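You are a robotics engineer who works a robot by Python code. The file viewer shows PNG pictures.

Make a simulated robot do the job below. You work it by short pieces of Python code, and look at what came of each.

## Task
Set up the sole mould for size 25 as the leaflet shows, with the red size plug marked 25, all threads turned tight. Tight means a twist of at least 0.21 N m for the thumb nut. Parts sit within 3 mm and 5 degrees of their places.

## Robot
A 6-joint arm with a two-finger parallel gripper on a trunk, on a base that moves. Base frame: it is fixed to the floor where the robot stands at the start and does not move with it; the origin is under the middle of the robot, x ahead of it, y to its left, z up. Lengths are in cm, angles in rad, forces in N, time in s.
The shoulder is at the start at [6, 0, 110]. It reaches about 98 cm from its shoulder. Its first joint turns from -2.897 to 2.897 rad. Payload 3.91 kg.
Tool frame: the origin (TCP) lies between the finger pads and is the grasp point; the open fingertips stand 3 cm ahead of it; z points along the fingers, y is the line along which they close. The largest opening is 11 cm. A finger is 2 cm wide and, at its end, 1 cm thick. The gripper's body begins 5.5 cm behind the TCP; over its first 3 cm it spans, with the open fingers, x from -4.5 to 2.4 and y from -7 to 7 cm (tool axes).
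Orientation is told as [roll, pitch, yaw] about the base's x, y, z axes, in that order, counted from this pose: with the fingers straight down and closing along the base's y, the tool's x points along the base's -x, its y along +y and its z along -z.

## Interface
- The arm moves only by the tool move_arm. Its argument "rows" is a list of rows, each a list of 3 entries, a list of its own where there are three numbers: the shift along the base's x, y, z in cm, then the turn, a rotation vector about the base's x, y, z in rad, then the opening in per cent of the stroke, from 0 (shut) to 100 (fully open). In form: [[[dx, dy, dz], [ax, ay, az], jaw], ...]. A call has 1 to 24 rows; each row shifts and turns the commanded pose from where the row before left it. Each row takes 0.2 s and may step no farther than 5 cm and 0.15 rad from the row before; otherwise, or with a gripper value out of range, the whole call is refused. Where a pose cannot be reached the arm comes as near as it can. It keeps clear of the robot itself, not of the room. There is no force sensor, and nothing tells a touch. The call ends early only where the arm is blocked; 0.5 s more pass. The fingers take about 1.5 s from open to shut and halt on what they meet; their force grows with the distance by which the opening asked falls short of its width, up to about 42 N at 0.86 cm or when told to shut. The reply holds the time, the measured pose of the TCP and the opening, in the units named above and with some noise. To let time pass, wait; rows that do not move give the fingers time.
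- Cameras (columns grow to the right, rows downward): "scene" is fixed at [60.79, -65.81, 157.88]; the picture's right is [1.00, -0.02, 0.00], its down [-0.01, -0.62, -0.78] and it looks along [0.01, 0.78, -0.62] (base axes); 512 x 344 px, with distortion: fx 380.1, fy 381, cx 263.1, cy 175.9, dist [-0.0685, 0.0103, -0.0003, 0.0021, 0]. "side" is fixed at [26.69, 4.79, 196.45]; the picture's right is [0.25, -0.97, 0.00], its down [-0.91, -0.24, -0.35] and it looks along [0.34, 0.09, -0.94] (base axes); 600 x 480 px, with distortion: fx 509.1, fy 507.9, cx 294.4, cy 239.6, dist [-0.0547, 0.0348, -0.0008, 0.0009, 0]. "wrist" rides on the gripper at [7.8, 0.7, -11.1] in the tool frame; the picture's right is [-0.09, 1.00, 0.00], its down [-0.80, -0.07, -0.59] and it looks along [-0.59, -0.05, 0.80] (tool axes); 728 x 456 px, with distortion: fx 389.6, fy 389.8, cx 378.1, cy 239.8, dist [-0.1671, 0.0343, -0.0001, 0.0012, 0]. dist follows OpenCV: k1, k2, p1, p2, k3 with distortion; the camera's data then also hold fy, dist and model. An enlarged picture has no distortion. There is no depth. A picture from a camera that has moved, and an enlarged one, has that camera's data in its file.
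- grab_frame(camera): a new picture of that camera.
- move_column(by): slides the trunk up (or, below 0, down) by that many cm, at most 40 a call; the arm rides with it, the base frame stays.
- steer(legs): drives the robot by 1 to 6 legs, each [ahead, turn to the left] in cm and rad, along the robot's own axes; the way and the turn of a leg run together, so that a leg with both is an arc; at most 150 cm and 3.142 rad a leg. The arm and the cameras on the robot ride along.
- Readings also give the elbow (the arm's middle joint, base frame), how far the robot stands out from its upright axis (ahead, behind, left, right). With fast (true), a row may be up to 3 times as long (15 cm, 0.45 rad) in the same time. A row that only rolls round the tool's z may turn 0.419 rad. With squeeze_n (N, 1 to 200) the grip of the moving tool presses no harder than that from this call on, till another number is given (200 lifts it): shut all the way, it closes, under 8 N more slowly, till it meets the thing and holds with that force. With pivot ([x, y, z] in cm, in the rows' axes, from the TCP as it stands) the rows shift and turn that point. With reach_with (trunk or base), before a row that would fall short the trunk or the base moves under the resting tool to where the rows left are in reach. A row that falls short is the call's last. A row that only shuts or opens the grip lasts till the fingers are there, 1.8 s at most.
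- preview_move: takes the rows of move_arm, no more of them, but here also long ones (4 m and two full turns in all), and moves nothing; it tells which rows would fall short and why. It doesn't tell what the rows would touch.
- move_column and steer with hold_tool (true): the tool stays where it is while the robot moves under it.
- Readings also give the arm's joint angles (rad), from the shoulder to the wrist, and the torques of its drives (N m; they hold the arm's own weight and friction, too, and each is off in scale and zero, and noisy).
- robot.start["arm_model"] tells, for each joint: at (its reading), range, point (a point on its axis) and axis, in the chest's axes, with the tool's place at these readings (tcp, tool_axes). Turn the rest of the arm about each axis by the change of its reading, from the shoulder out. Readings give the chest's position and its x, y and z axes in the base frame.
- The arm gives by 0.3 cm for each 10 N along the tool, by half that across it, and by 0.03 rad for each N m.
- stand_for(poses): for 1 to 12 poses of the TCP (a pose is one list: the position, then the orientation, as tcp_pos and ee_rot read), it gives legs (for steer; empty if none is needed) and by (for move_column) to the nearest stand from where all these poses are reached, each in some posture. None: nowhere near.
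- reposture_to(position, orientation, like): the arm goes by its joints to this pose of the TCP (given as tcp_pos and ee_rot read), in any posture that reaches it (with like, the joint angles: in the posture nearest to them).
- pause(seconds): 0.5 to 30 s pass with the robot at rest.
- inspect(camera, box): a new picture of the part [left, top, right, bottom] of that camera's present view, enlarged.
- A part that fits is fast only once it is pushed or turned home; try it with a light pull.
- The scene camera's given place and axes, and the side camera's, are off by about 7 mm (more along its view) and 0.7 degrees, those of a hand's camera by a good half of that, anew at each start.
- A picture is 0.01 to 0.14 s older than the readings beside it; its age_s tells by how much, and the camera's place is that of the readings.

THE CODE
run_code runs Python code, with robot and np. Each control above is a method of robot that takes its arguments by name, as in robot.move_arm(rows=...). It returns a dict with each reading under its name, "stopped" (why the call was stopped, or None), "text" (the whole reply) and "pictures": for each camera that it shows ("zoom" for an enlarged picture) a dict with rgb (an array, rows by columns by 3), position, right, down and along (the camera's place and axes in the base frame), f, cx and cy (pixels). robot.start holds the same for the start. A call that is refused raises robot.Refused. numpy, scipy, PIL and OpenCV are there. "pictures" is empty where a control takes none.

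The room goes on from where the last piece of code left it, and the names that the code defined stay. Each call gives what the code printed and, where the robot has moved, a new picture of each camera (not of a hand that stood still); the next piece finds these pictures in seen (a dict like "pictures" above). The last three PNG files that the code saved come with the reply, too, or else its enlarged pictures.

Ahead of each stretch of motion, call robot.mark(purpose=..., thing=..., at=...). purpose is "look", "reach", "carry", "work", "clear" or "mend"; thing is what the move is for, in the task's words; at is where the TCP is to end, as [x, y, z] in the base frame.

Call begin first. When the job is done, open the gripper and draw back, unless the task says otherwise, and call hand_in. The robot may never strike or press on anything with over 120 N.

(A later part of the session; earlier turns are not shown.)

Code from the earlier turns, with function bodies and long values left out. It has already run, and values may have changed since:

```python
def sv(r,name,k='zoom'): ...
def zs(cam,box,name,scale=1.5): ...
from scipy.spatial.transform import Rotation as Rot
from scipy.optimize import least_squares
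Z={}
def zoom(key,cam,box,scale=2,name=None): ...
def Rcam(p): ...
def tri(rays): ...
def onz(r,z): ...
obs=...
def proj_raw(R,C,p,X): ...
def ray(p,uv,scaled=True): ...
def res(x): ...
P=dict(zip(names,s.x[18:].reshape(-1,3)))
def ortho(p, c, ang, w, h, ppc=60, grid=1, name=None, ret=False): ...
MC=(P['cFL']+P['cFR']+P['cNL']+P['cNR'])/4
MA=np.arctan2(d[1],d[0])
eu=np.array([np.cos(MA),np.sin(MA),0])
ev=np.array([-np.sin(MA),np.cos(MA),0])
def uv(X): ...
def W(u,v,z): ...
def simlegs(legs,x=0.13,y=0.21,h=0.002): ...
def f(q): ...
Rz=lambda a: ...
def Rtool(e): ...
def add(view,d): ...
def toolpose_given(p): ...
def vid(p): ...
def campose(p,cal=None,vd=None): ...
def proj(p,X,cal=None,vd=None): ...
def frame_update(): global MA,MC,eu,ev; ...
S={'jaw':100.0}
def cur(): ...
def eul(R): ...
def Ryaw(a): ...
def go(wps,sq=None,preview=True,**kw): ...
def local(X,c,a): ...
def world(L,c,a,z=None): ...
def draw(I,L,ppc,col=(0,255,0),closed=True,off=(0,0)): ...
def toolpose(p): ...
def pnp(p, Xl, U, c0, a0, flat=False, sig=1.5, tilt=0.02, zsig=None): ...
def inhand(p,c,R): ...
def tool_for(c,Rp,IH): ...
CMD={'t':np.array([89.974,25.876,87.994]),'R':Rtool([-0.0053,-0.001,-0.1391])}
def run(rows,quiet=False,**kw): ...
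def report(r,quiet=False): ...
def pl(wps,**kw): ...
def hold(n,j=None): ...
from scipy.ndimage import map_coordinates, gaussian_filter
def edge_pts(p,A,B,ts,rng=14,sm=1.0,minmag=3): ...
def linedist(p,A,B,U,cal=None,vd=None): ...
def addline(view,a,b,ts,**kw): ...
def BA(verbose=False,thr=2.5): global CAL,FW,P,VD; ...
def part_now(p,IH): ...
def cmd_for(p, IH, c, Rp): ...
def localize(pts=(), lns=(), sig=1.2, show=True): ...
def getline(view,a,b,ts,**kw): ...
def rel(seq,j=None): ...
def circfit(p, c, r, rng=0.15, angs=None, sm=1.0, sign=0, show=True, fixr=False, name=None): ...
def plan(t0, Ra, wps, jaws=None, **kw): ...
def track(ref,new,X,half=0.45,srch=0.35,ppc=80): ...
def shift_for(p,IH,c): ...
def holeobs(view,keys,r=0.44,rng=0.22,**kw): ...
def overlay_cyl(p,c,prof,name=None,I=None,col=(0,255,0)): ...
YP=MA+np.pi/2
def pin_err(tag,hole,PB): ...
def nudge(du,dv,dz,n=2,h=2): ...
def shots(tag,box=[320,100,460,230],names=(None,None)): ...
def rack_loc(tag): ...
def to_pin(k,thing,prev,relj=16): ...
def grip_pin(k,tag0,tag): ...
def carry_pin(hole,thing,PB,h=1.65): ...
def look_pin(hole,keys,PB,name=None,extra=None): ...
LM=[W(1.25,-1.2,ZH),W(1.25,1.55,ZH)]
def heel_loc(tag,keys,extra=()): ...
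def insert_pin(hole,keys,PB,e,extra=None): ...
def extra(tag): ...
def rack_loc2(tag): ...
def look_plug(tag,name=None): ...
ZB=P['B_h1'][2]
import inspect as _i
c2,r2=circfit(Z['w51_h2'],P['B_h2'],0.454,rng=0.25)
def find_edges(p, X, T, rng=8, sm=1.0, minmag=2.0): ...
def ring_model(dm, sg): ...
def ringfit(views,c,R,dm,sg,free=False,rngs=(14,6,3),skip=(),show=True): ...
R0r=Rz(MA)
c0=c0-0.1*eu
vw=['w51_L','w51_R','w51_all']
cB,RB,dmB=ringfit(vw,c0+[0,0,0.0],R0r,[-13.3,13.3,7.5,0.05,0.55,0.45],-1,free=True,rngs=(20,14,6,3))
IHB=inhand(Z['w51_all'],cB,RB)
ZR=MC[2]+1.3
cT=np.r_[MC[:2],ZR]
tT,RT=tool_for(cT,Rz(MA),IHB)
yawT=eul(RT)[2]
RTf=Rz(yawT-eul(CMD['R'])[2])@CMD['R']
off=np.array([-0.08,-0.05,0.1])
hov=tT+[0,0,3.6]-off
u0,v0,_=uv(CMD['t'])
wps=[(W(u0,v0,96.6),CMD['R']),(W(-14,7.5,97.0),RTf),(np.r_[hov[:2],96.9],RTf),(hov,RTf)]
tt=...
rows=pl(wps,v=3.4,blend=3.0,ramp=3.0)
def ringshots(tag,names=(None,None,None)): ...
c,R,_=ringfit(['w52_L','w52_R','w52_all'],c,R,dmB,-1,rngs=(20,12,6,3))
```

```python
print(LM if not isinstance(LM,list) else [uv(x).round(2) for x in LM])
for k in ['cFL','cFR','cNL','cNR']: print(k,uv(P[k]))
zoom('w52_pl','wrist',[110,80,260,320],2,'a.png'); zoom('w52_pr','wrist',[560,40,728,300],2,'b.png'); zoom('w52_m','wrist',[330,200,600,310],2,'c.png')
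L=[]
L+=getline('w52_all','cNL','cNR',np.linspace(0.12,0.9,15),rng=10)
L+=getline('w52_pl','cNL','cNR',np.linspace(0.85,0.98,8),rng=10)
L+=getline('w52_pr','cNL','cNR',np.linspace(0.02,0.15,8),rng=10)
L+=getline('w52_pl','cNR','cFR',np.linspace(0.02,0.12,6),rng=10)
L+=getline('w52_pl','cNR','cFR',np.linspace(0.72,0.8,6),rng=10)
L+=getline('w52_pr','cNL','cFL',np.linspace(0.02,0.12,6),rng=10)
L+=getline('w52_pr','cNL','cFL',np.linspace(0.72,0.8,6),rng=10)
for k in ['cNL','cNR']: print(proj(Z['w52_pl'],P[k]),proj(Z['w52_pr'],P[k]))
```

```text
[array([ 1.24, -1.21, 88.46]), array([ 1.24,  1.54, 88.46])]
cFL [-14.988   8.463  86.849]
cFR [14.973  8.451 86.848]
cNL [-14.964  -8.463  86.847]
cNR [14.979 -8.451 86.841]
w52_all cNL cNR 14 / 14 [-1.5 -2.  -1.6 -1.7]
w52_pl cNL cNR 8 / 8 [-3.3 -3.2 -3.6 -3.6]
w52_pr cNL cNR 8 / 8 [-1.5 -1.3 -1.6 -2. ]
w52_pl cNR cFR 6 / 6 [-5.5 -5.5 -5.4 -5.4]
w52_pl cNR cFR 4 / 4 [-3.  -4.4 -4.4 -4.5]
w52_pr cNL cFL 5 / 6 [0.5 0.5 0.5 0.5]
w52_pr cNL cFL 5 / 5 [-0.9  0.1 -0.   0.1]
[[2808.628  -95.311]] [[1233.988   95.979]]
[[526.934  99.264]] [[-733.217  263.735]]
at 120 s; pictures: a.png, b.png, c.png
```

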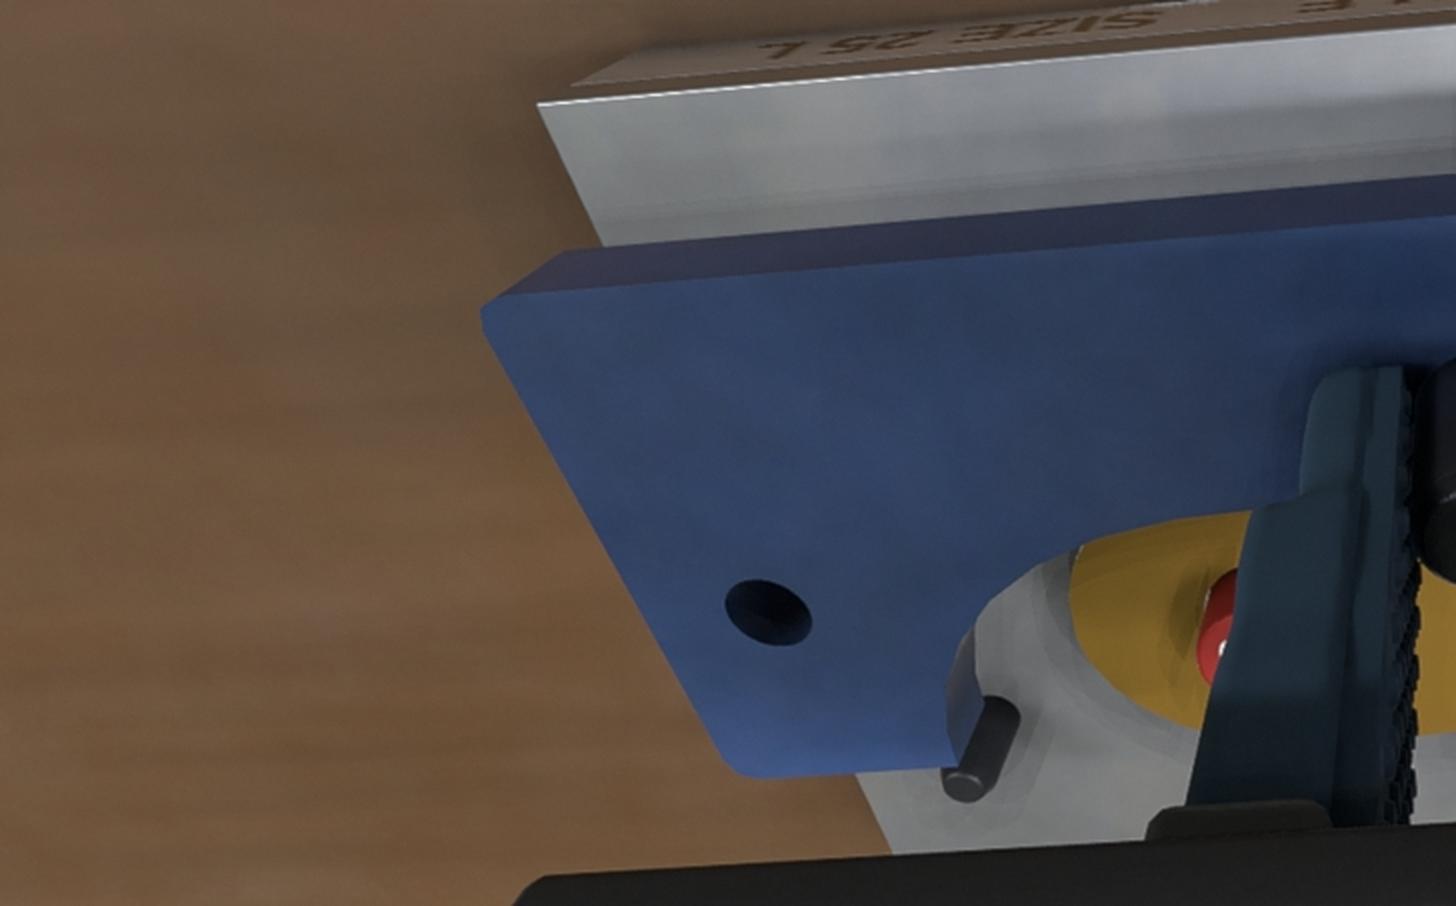

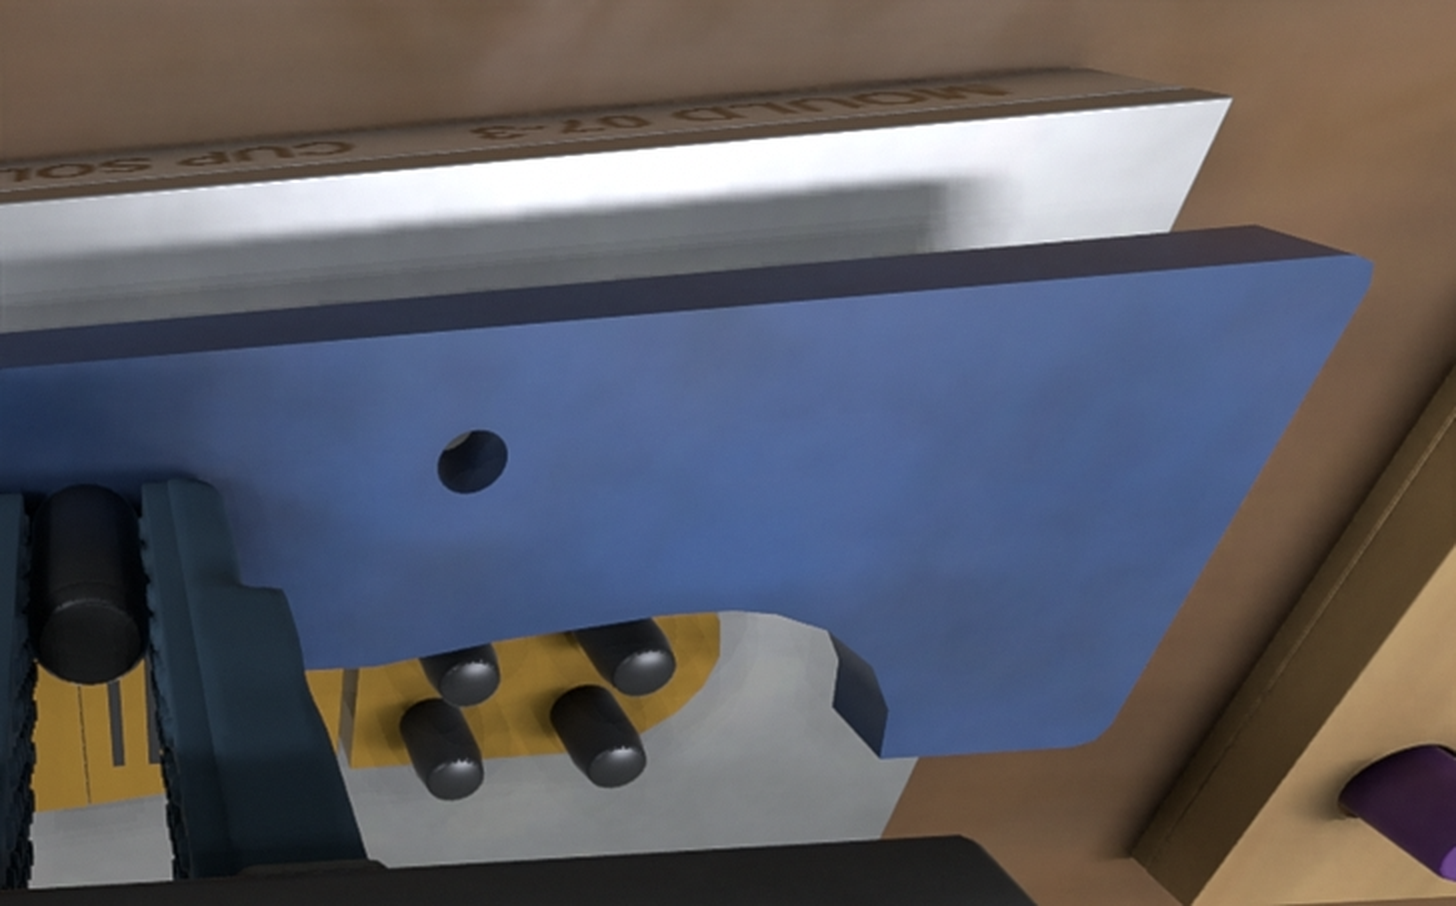

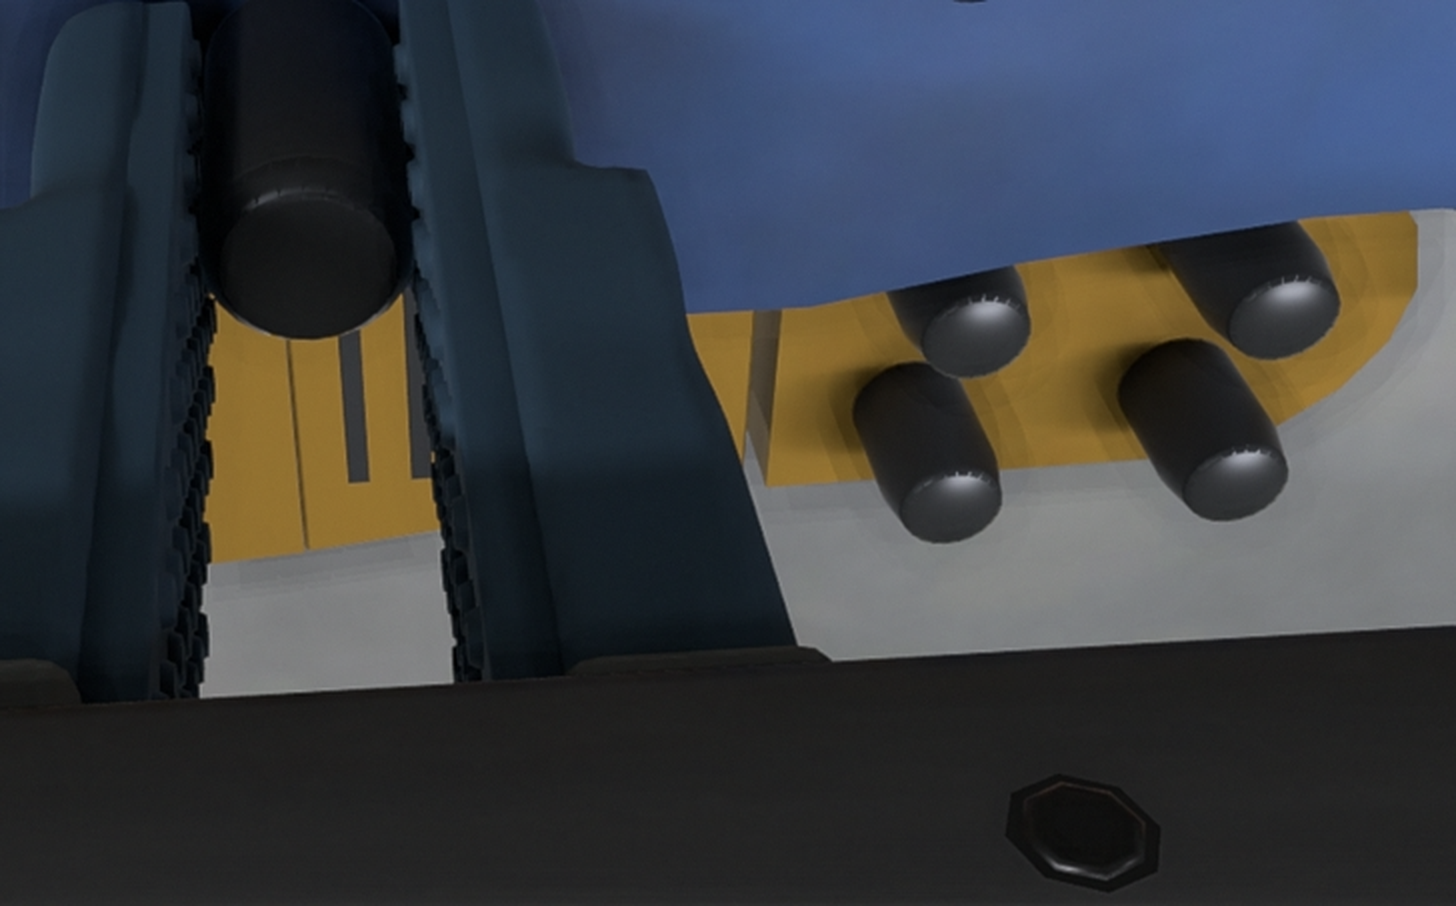

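```python
print(proj(Z['w52_m'],LM[1]),proj(Z['w52_pl'],P['dF']))
pts=[('w52_pl','dF',(964,783))]
try: pts.append(track('w47_all','w52_m',LM[1],half=0.25,srch=0.2))
except Exception as e: print(e)
localize(pts,L)
def ringstate(tag,IH,dm,sg,skip=()):
    c,R=part_now(Z[tag+'_all'],IH)
    c,R,_=ringfit([tag+'_L',tag+'_R',tag+'_all'],c,R,dm,sg,rngs=(12,6,3),skip=skip)
    out={}
    for nm,loc,key in (('stud',(-3.015,sg*5.79),'sN' if sg<0 else 'sF'),('dowel',(11.78,sg*2.98),'dN' if sg<0 else 'dF')):
        X=c+R@np.array([loc[0],loc[1],-1.3]); e=uv(X)-uv(P[key]); out[nm]=e; print(nm,'hole bottom - top of it',e.round(3))
    t,Rt=toolpose(Z[tag+'_all']); print('tool true-cmd',(t-CMD['t']).round(3),Rot.from_matrix(Rt@CMD['R'].T).as_rotvec().round(4).tolist())
    return c,R,out
c,R,e=ringstate('w52',IHB,dmB,-1)
```

```text
[[415.15  469.164]] [[958.008 786.928]]
track 0.27 -0.059 0.012 [420.5 469.7]
view delta [-0.03  -0.052  0.06 ] [-0.0001, -0.0001, -0.0007] res [-1.1  3.5 -0.9 -1.1  0.  -0.2  0.5  0.5 -0.3 -0.2 -0.5 -0.5  0.   0.3  0.  -0.3  0.2  0.1  0.1  0.1  1.5  0.1  0.  -0.   0.1  0.1  0.2  0.2 -0.7  0.2  0.1
  0.2]
ring c [-0.021  0.019 91.552] rot(uv axes) [-0.0018, -0.0049, 0.0051] dm [-13.519  13.483   7.586   0.046   0.552   0.452]
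  res {np.str_('h1'): (40, 0.2), np.str_('h2'): (37, 0.23), np.str_('l'): (11, 0.04), np.str_('o'): (48, 0.26), np.str_('r'): (24, 0.07), np.str_('sl'): (8, 0.17), np.str_('sr'): (16, 0.25)}
stud hole bottom - top of it [0.02  0.005 0.909]
dowel hole bottom - top of it [-0.002  0.066  1.464]
tool true-cmd [-0.054 -0.029 -0.073] [-0.0053, 0.0005, 0.005]
at 120 s; pictures: none, as the robot has not moved
```

```python
t0=CMD['t'].copy();R0=CMD['R'].copy(); R1=Rz(-0.003)@R0
d=-0.015*eu-0.02*ev
seq=[(t0+d+[0,0,-z],R1) for z in (0.35,0.7,0.95,1.2,1.45,1.7,1.85)]
run(rel(seq)+hold(1))
def mouldloc(tag,extra=()):
    zoom(tag+'_pl','wrist',[60,60,300,320],2); zoom(tag+'_pr','wrist',[520,30,728,300],2)
    L=[]
    L+=getline(tag+'_all','cNL','cNR',np.linspace(0.2,0.85,15),rng=8)
    L+=getline(tag+'_pl','cNL','cNR',np.linspace(0.85,0.98,8),rng=8)
    L+=getline(tag+'_pr','cNL','cNR',np.linspace(0.04,0.15,8),rng=8)
    for v,a,b,ts in extra: L+=getline(tag+v,a,b,ts,rng=8)
    localize([],L)
ringshots('w53',('a.png',None,None))
zoom('sc53','scene',[225,170,335,280],2,'b.png')
c,R,e=ringstate('w53',IHB,dmB,-1)
I2=inhand(Z['w53_all'],c,R); print('in-hand change',(I2[0]-IHB[0]).round(3),Rot.from_matrix(I2[1]@IHB[1].T).as_rotvec().round(4).tolist())
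```

```text
t 121.7 tcp [59.01, -0.49, 93.06] [0.001, -0.002, 0.338] | cam [58.948 -0.544 93.103] [0.0007, -0.0002, 0.0037] open 1.44 stopped None
   meas-cmd [-0.03   0.023 -0.086] [0.0007, -0.0001, 0.0067] q [0.82, 0.497, 0.0, 2.1, 0.003, 0.545, -0.789] tau [-0.51, -17.15, 0.42, -6.9, -0.1, 0.12, -0.08]
ring c [-0.077  0.054 89.708] rot(uv axes) [0.0007, -0.001, 0.0023] dm [-13.519  13.483   7.586   0.046   0.552   0.452]
  res {np.str_('h1'): (40, 0.19), np.str_('h2'): (40, 0.2), np.str_('l'): (11, 0.02), np.str_('o'): (48, 0.26), np.str_('r'): (24, 0.03), np.str_('sl'): (8, 0.24), np.str_('sr'): (16, 0.23)}
stud hole bottom - top of it [-0.058  0.051 -0.937]
dowel hole bottom - top of it [-0.071  0.07  -0.433]
tool true-cmd [-0.03   0.023 -0.086] [0.0007, -0.0001, 0.0067]
in-hand change [-0.007 -0.011  0.009] [0.0016, 0.0004, 0.0014]
at 122 s; pictures: scene, wrist, side, a.png, b.png
```

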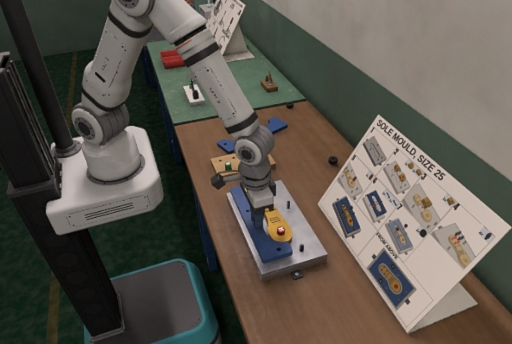

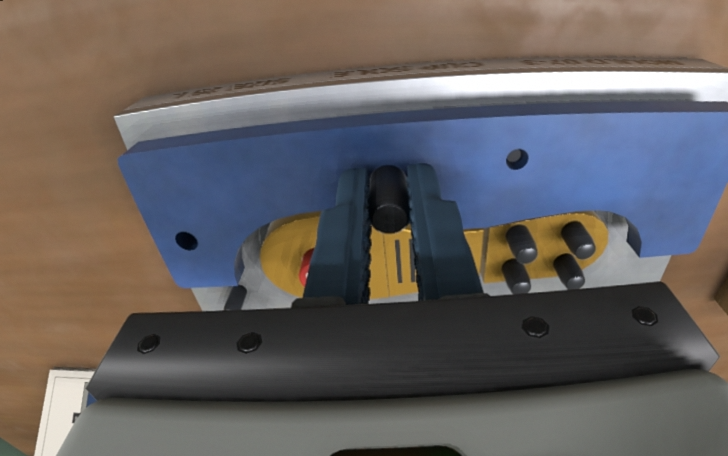

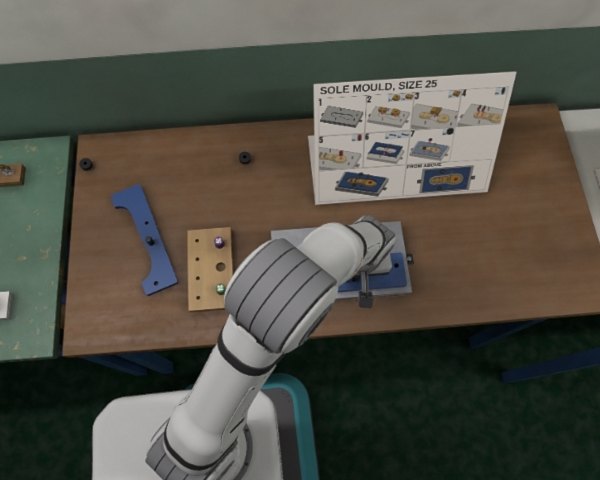

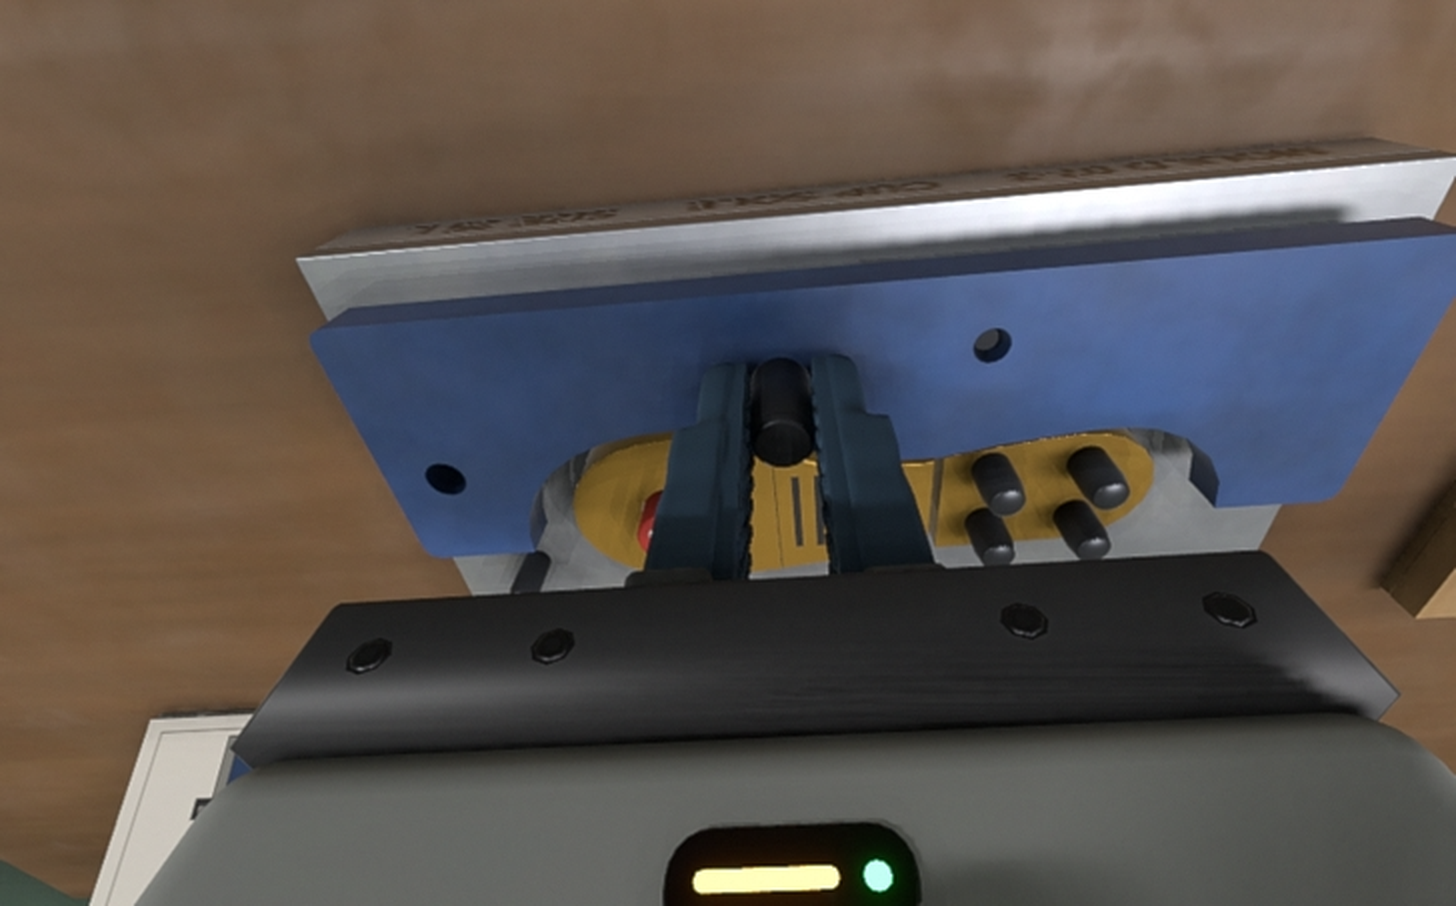

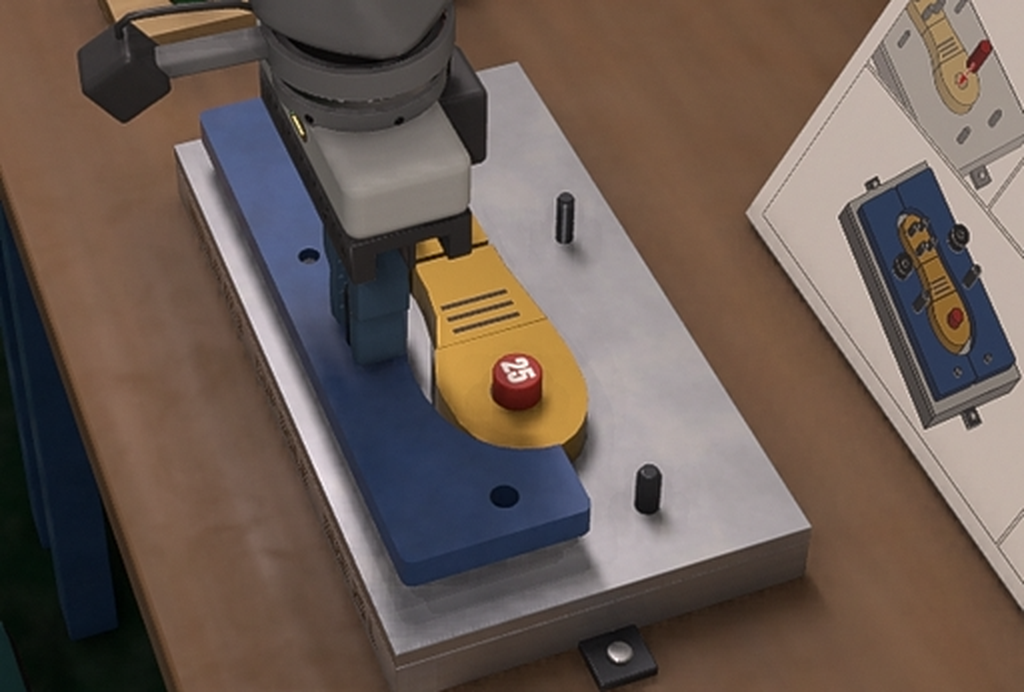

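```python
t0=CMD['t'].copy();R0=CMD['R'].copy()
seq=[(t0+[0,0,-z],R0) for z in (0.4,0.8,1.15,1.45,1.62,1.7)]
run(rel(seq)+hold(1))
ringshots('w54',('a.png',None,None))
zoom('sc54','scene',[225,170,335,280],2,'b.png')
mouldloc('w54',[('_pl','cNR','cFR',np.linspace(0.01,0.05,5)),('_pl','cNR','cFR',np.linspace(0.54,0.62,5)),('_pr','cNL','cFL',np.linspace(0.54,0.62,5))])
c,R,e=ringstate('w54',IHB,dmB,-1)
I2=inhand(Z['w54_all'],c,R); print('in-hand change',(I2[0]-IHB[0]).round(3),Rot.from_matrix(I2[1]@IHB[1].T).as_rotvec().round(4).tolist())
```

```text
t 123.2 tcp [58.91, -0.66, 91.8] [0.001, 0.0, 0.339] | cam [58.844 -0.762 91.604] [0.0004, 0.0009, 0.0075] open 1.44 stopped None
   meas-cmd [-0.134 -0.195  0.115] [0.0004, 0.0009, 0.0075] q [0.822, 0.531, 0.0, 2.1, 0.003, 0.511, -0.791] tau [-1.11, -15.32, 0.45, -5.2, -0.11, -0.48, -0.06]
w54_all cNL cNR 14 / 14 [9.9 9.1 9.3 9. ]
w54_pl cNL cNR 8 / 8 [10.4 10.2  9.9  9.6]
w54_pr cNL cNR 8 / 8 [11.6 11.9 11.4 11.4]
w54_pl cNR cFR 5 / 5 [0.9 1.  0.7 1. ]
w54_pl cNR cFR 5 / 5 [0.4 0.5 0.5 0.5]
w54_pr cNL cFL 5 / 5 [4.  5.  5.4 5.3]
view delta [0.096 0.063 0.035] [0.0011, -0.0006, -0.0003] res [-0.  -0.4  0.3  0.4  0.1  0.  -0.1 -0.4  0.1  0.4  0.1  0.1 -0.1 -0.1 -0.3  0.   0.1  0.2  0.2  0.3 -1.   0.1  0.5  0.5]
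ring c [ 0.056  0.005 88.25 ] rot(uv axes) [0.0005, 0.0002, 0.0015] dm [-13.519  13.483   7.586   0.046   0.552   0.452]
  res {np.str_('h1'): (30, 0.28), np.str_('h2'): (33, 0.46), np.str_('l'): (11, 0.06), np.str_('o'): (48, 0.21), np.str_('r'): (24, 0.05), np.str_('sl'): (8, 0.1), np.str_('sr'): (16, 0.26)}
stud hole bottom - top of it [ 0.07   0.005 -2.391]
dowel hole bottom - top of it [ 0.059  0.012 -1.905]
tool true-cmd [-0.031 -0.123  0.156] [0.0014, 0.0003, 0.0072]
in-hand change [-0.009 -0.013  0.01 ] [0.0012, 0.0004, 0.0027]
at 123 s; pictures: scene, wrist, side, a.png, b.png
```

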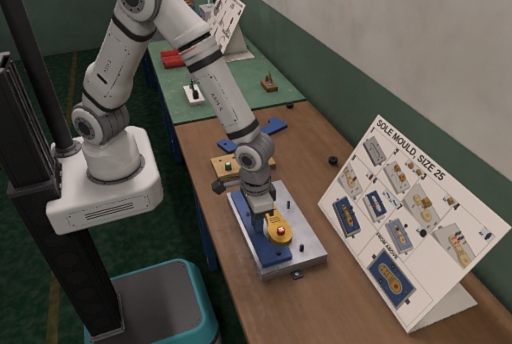

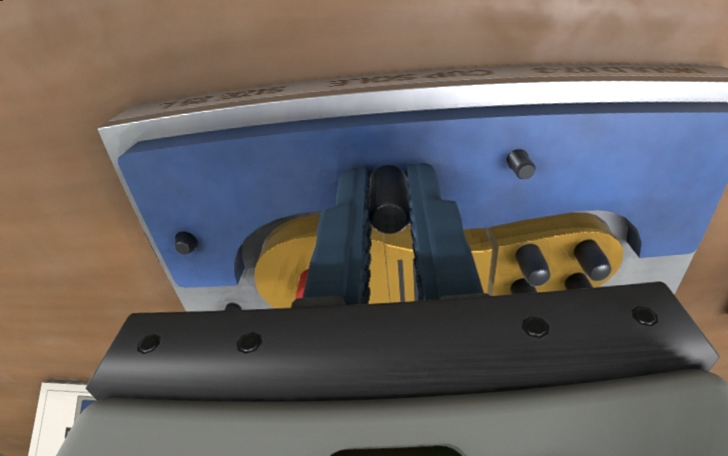

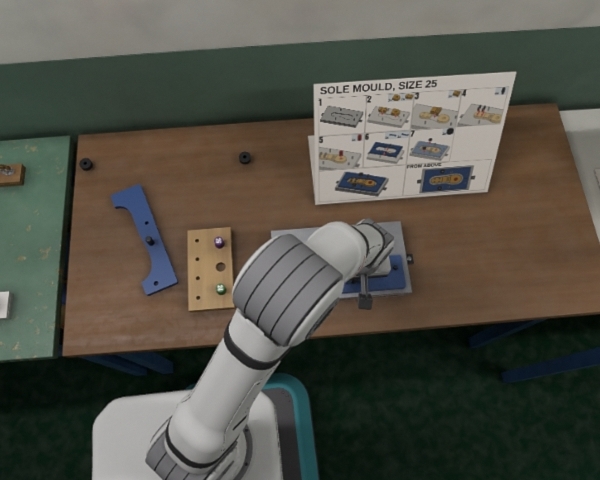

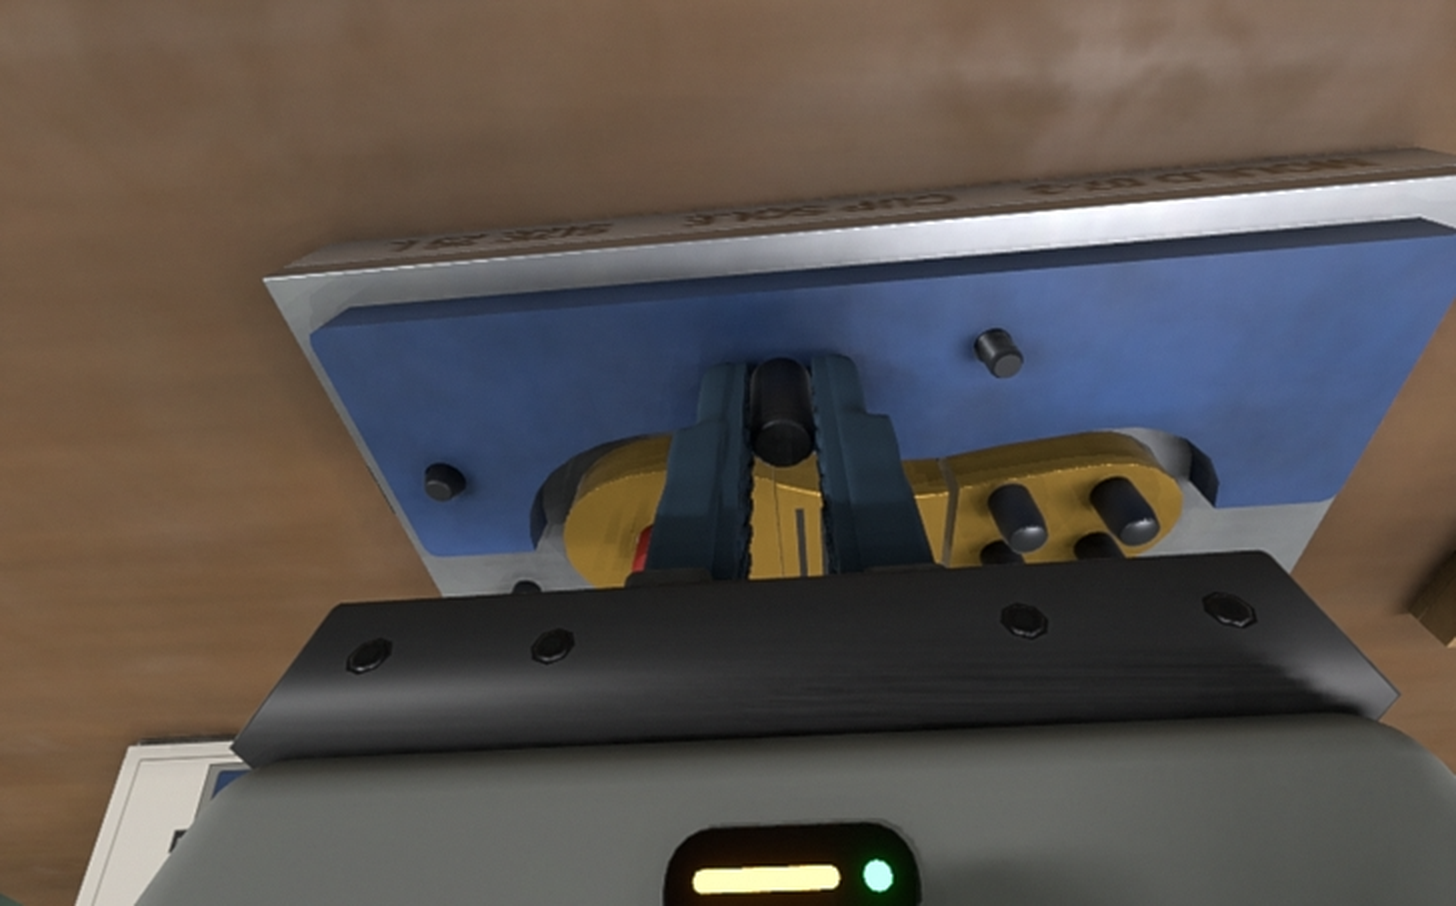

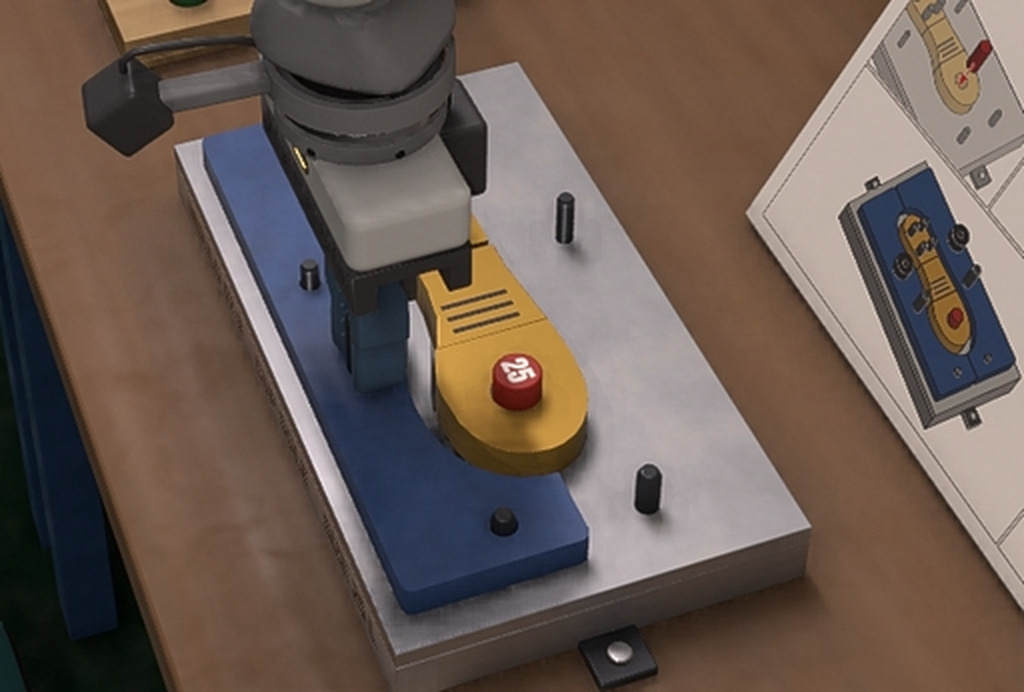

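```python
zoom('sc54b','scene',[255,240,295,270],2,'a.png')
zoom('w54_c','wrist',[90,105,190,185],2,'b.png')
# thickness from the outer bottom edge
for th in (1.2,1.3,1.4):
    A=c+R@np.array([-12,-dmB[2],-th]);B=c+R@np.array([12,-dmB[2],-th])
    U=edge_pts(Z['w54_all'],A,B,np.linspace(0.25,0.9,12),rng=4); print(th,linedist(Z['w54_all'],A,B,U).round(1))
```

```text
1.2 [4.  4.  4.  4.  4.  4.1 4.3 4.3 4.  4.  4.2 4. ]
1.3 [2.  1.9 1.9 1.9 1.7 2.  2.2 2.  2.  2.  2.  1.8]
1.4 [-0.1 -0.1 -0.2 -0.4 -0.4 -0.  -0.  -0.  -0.2 -0.  -0.  -0.2]
at 123 s; pictures: a.png, b.png
```

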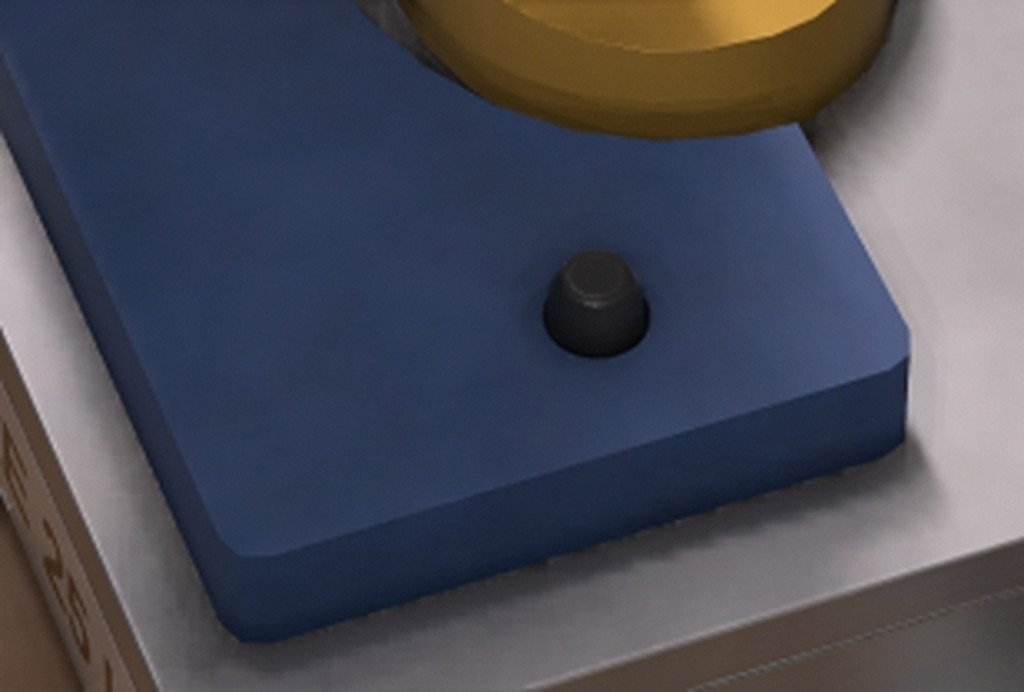

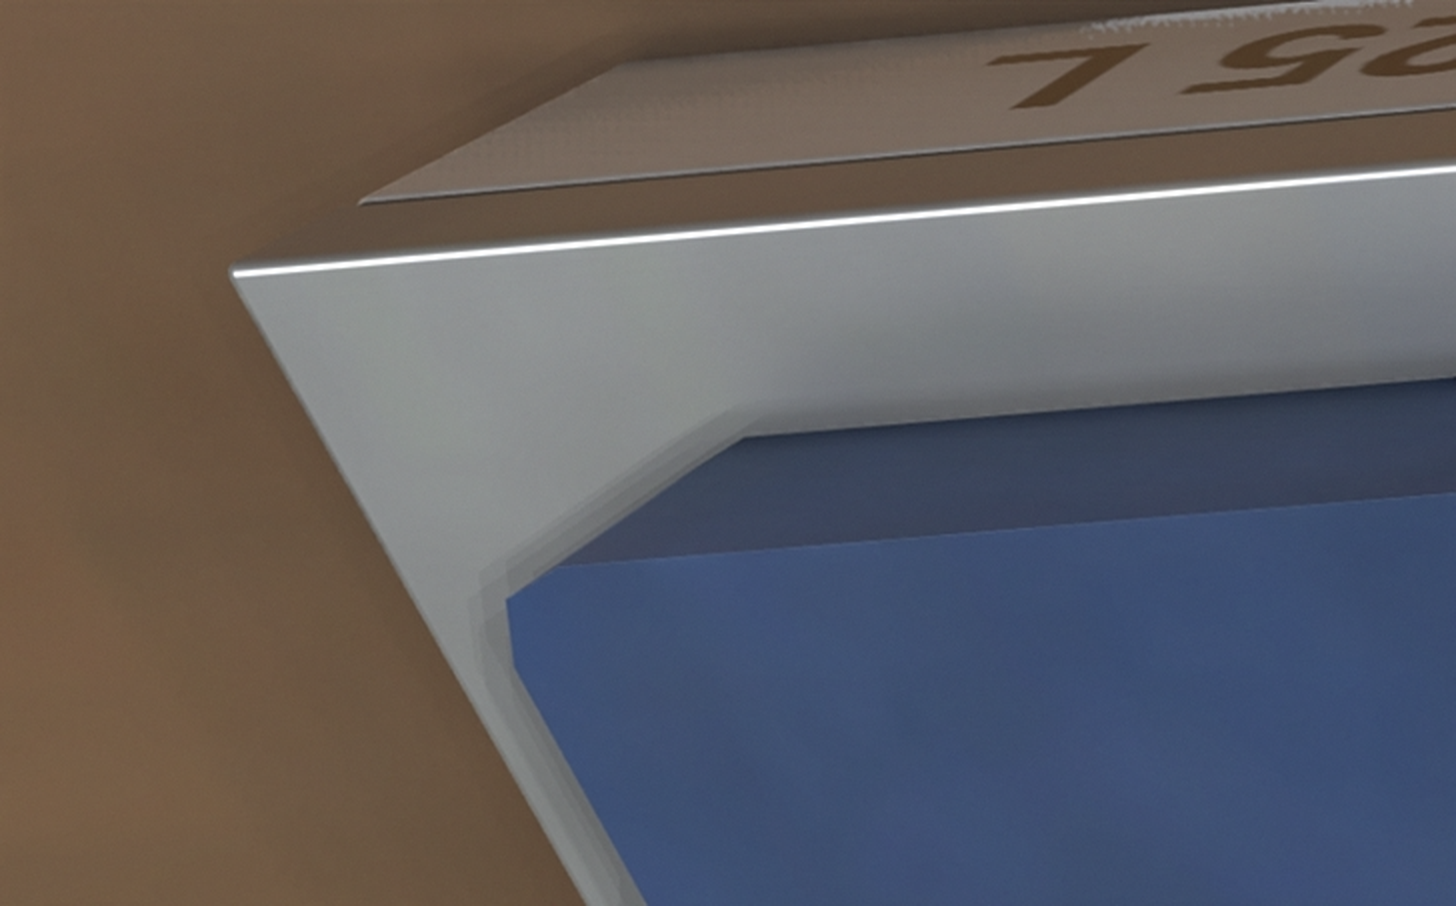

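```python
ZR=88.25
print({k:list(obs[k].keys()) for k in ['A_k','A_h1','A_h2','nut1','nut2'] if k in obs})
dA=uv(P['A_h1'])-uv(P['A_h2']); angA=np.arctan2(dA[1],dA[0])-np.arctan2(2.98-5.79,11.78+3.015); print(angA)
yawA=YP+angA
t0=CMD['t'].copy();R0=CMD['R'].copy()
RA=Rz(angA)@Ryaw(YP); print(eul(RA),eul(R0))
off=np.array([-0.08,-0.05,0.05])
tA=np.r_[P['A_k'][:2],89.9]-off
wps=[(t0+[0,0,4.8],R0),(np.r_[tA[:2],95.5],RA),(tA,RA)]
rows=pl(wps,v=4.6,blend=2.5,ramp=2.0)
tt=CMD['t'].copy()
for r_ in rows: tt=tt+r_[0]; print(uv(tt).round(2),np.round(r_[1],3))
print(robot.preview_move(rows=rows)['text'])
```

```text
{'A_k': ['side_c', 'scene_p1', 'wrist_p1', 'w1_b'], 'A_h1': ['side_c', 'scene_p1', 'wrist_p1', 'w1_b'], 'A_h2': ['side_c', 'scene_p1', 'wrist_p1', 'w1_b', 'w17_all'], 'nut1': ['side_b', 'scene_p2', 'w1_c', 'w4_l'], 'nut2': ['side_a', 'scene_p2', 'w7_r']}
-1.2260418407788924
[ 0.    -0.    -0.891] [ 0. -0.  0.]
[ 2.13 -5.   92.56] [-0.  0. -0.]
[ 1.58 -4.83 95.62] [ 0.    -0.    -0.011]
[-2.36 -3.66 96.21] [ 0.    -0.    -0.078]
[-6.45 -2.44 96.14] [-0.    -0.    -0.081]
[-10.54  -1.22  96.07] [-0.    -0.    -0.081]
[-14.64  -0.    95.99] [-0.    -0.    -0.081]
[-18.73   1.22  95.92] [-0.    -0.    -0.081]
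[-22.82   2.44  95.85] [-0.    -0.    -0.081]
[-26.91   3.65  95.78] [-0.    -0.    -0.081]
[-31.01   4.87  95.71] [-0.    -0.    -0.081]
[-35.1    6.09  95.64] [-0.    -0.    -0.081]
[-39.19   7.31  95.56] [-0.    -0.    -0.081]
[-42.69   8.36  94.1 ] [-0.    -0.    -0.069]
[-42.85   8.4   90.92] [-0.    -0.    -0.003]
[-42.85   8.4   89.85] [0. 0. 0.]
every row is in reach
at 123 s; pictures: scene, wrist, side
```

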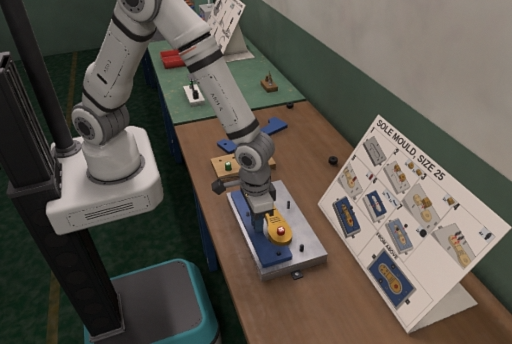

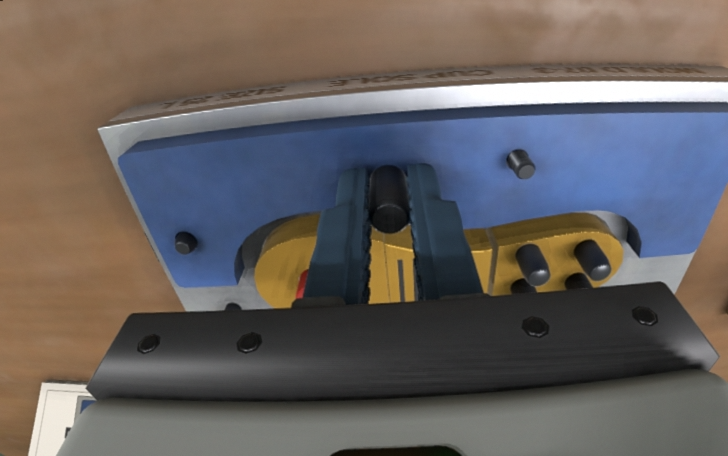

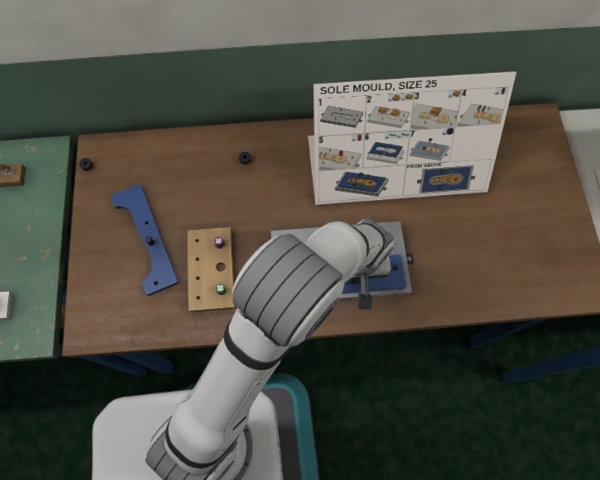

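```python
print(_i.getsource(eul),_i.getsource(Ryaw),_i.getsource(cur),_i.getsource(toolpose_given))
R0=np.diag([-1.,1,-1])
print(eul(CMD['R']),Ryaw(YP).round(3))
t0=CMD['t'].copy();Rc=CMD['R'].copy()
RA=Ryaw(YP+angA); print(eul(RA))
wps=[(t0+[0,0,4.8],Rc),(np.r_[tA[:2],95.5],RA),(tA,RA)]
S['jaw']=28
rows=pl(wps,v=4.6,blend=2.5,ramp=2.0)
tt=CMD['t'].copy()
for r_ in rows: tt=tt+r_[0]; print(uv(tt).round(2),np.round(r_[1],3),r_[2])
print(np.sum([r_[1] for r_ in rows],0))
```

```text
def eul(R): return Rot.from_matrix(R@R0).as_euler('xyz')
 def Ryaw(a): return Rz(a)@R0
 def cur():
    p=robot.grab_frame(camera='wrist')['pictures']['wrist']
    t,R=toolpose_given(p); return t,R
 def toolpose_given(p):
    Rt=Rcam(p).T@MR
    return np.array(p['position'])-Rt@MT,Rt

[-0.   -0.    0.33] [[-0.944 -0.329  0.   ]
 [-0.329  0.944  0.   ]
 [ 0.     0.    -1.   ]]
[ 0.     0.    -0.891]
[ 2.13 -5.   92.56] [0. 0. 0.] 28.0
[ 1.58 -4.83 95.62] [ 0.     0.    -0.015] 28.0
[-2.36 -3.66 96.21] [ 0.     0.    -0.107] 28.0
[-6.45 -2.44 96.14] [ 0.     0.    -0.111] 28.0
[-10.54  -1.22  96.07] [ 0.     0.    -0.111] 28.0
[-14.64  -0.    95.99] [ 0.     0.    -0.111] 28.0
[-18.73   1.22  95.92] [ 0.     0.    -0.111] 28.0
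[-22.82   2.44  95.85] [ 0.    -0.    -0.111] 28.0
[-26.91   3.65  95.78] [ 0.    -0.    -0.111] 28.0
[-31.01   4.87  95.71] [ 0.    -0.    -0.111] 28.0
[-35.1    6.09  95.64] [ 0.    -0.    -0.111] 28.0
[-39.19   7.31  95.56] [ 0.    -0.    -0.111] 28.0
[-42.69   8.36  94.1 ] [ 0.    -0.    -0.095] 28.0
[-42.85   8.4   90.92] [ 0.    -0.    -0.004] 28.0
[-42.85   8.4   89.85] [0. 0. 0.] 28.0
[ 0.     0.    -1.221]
at 123 s; pictures: none, as the robot has not moved
```

```python
robot.mark(purpose='clear',thing='near ring half',at=(t0+[0,0,4.8]).round(2).tolist())
run([[[0,0,0],[0,0,0],28]],quiet=True)
rows=pl(wps,v=4.4,blend=2.5,ramp=2.5)
robot.mark(purpose='reach',thing='far ring half',at=np.r_[P['A_k'][:2],ZB+3.3].round(2).tolist())
run(rows+hold(1))
ringshots('w55',('a.png',None,None))
zoom('sc55','scene',[200,110,340,280],2,'b.png')
ck,rk=circfit(Z['w55_all'],P['A_k'],0.6,rng=0.3)
overlay_cyl(Z['w55_all'],ck,[(rk,ck[2])],'c.png')
```

```text
t 127.7 tcp [56.59, 46.43, 89.86] [-0.001, -0.006, -0.886] | cam [56.512 46.451 89.91 ] [0.0021, -0.004, -0.8879] open 3.03 stopped None
   meas-cmd [-0.331  0.132  0.06 ] [-0.0018, -0.0042, 0.0032] q [-0.258, 0.599, 0.0, 2.035, -0.012, 0.506, 1.527] tau [-0.32, -16.6, 0.3, -5.05, 0.03, -0.11, -0.12]
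circle [56.686 46.212 87.959] uv [-42.799   8.219] r 0.61 inl 36 / 72
at 128 s; pictures: scene, wrist, side, a.png, b.png, c.png
```

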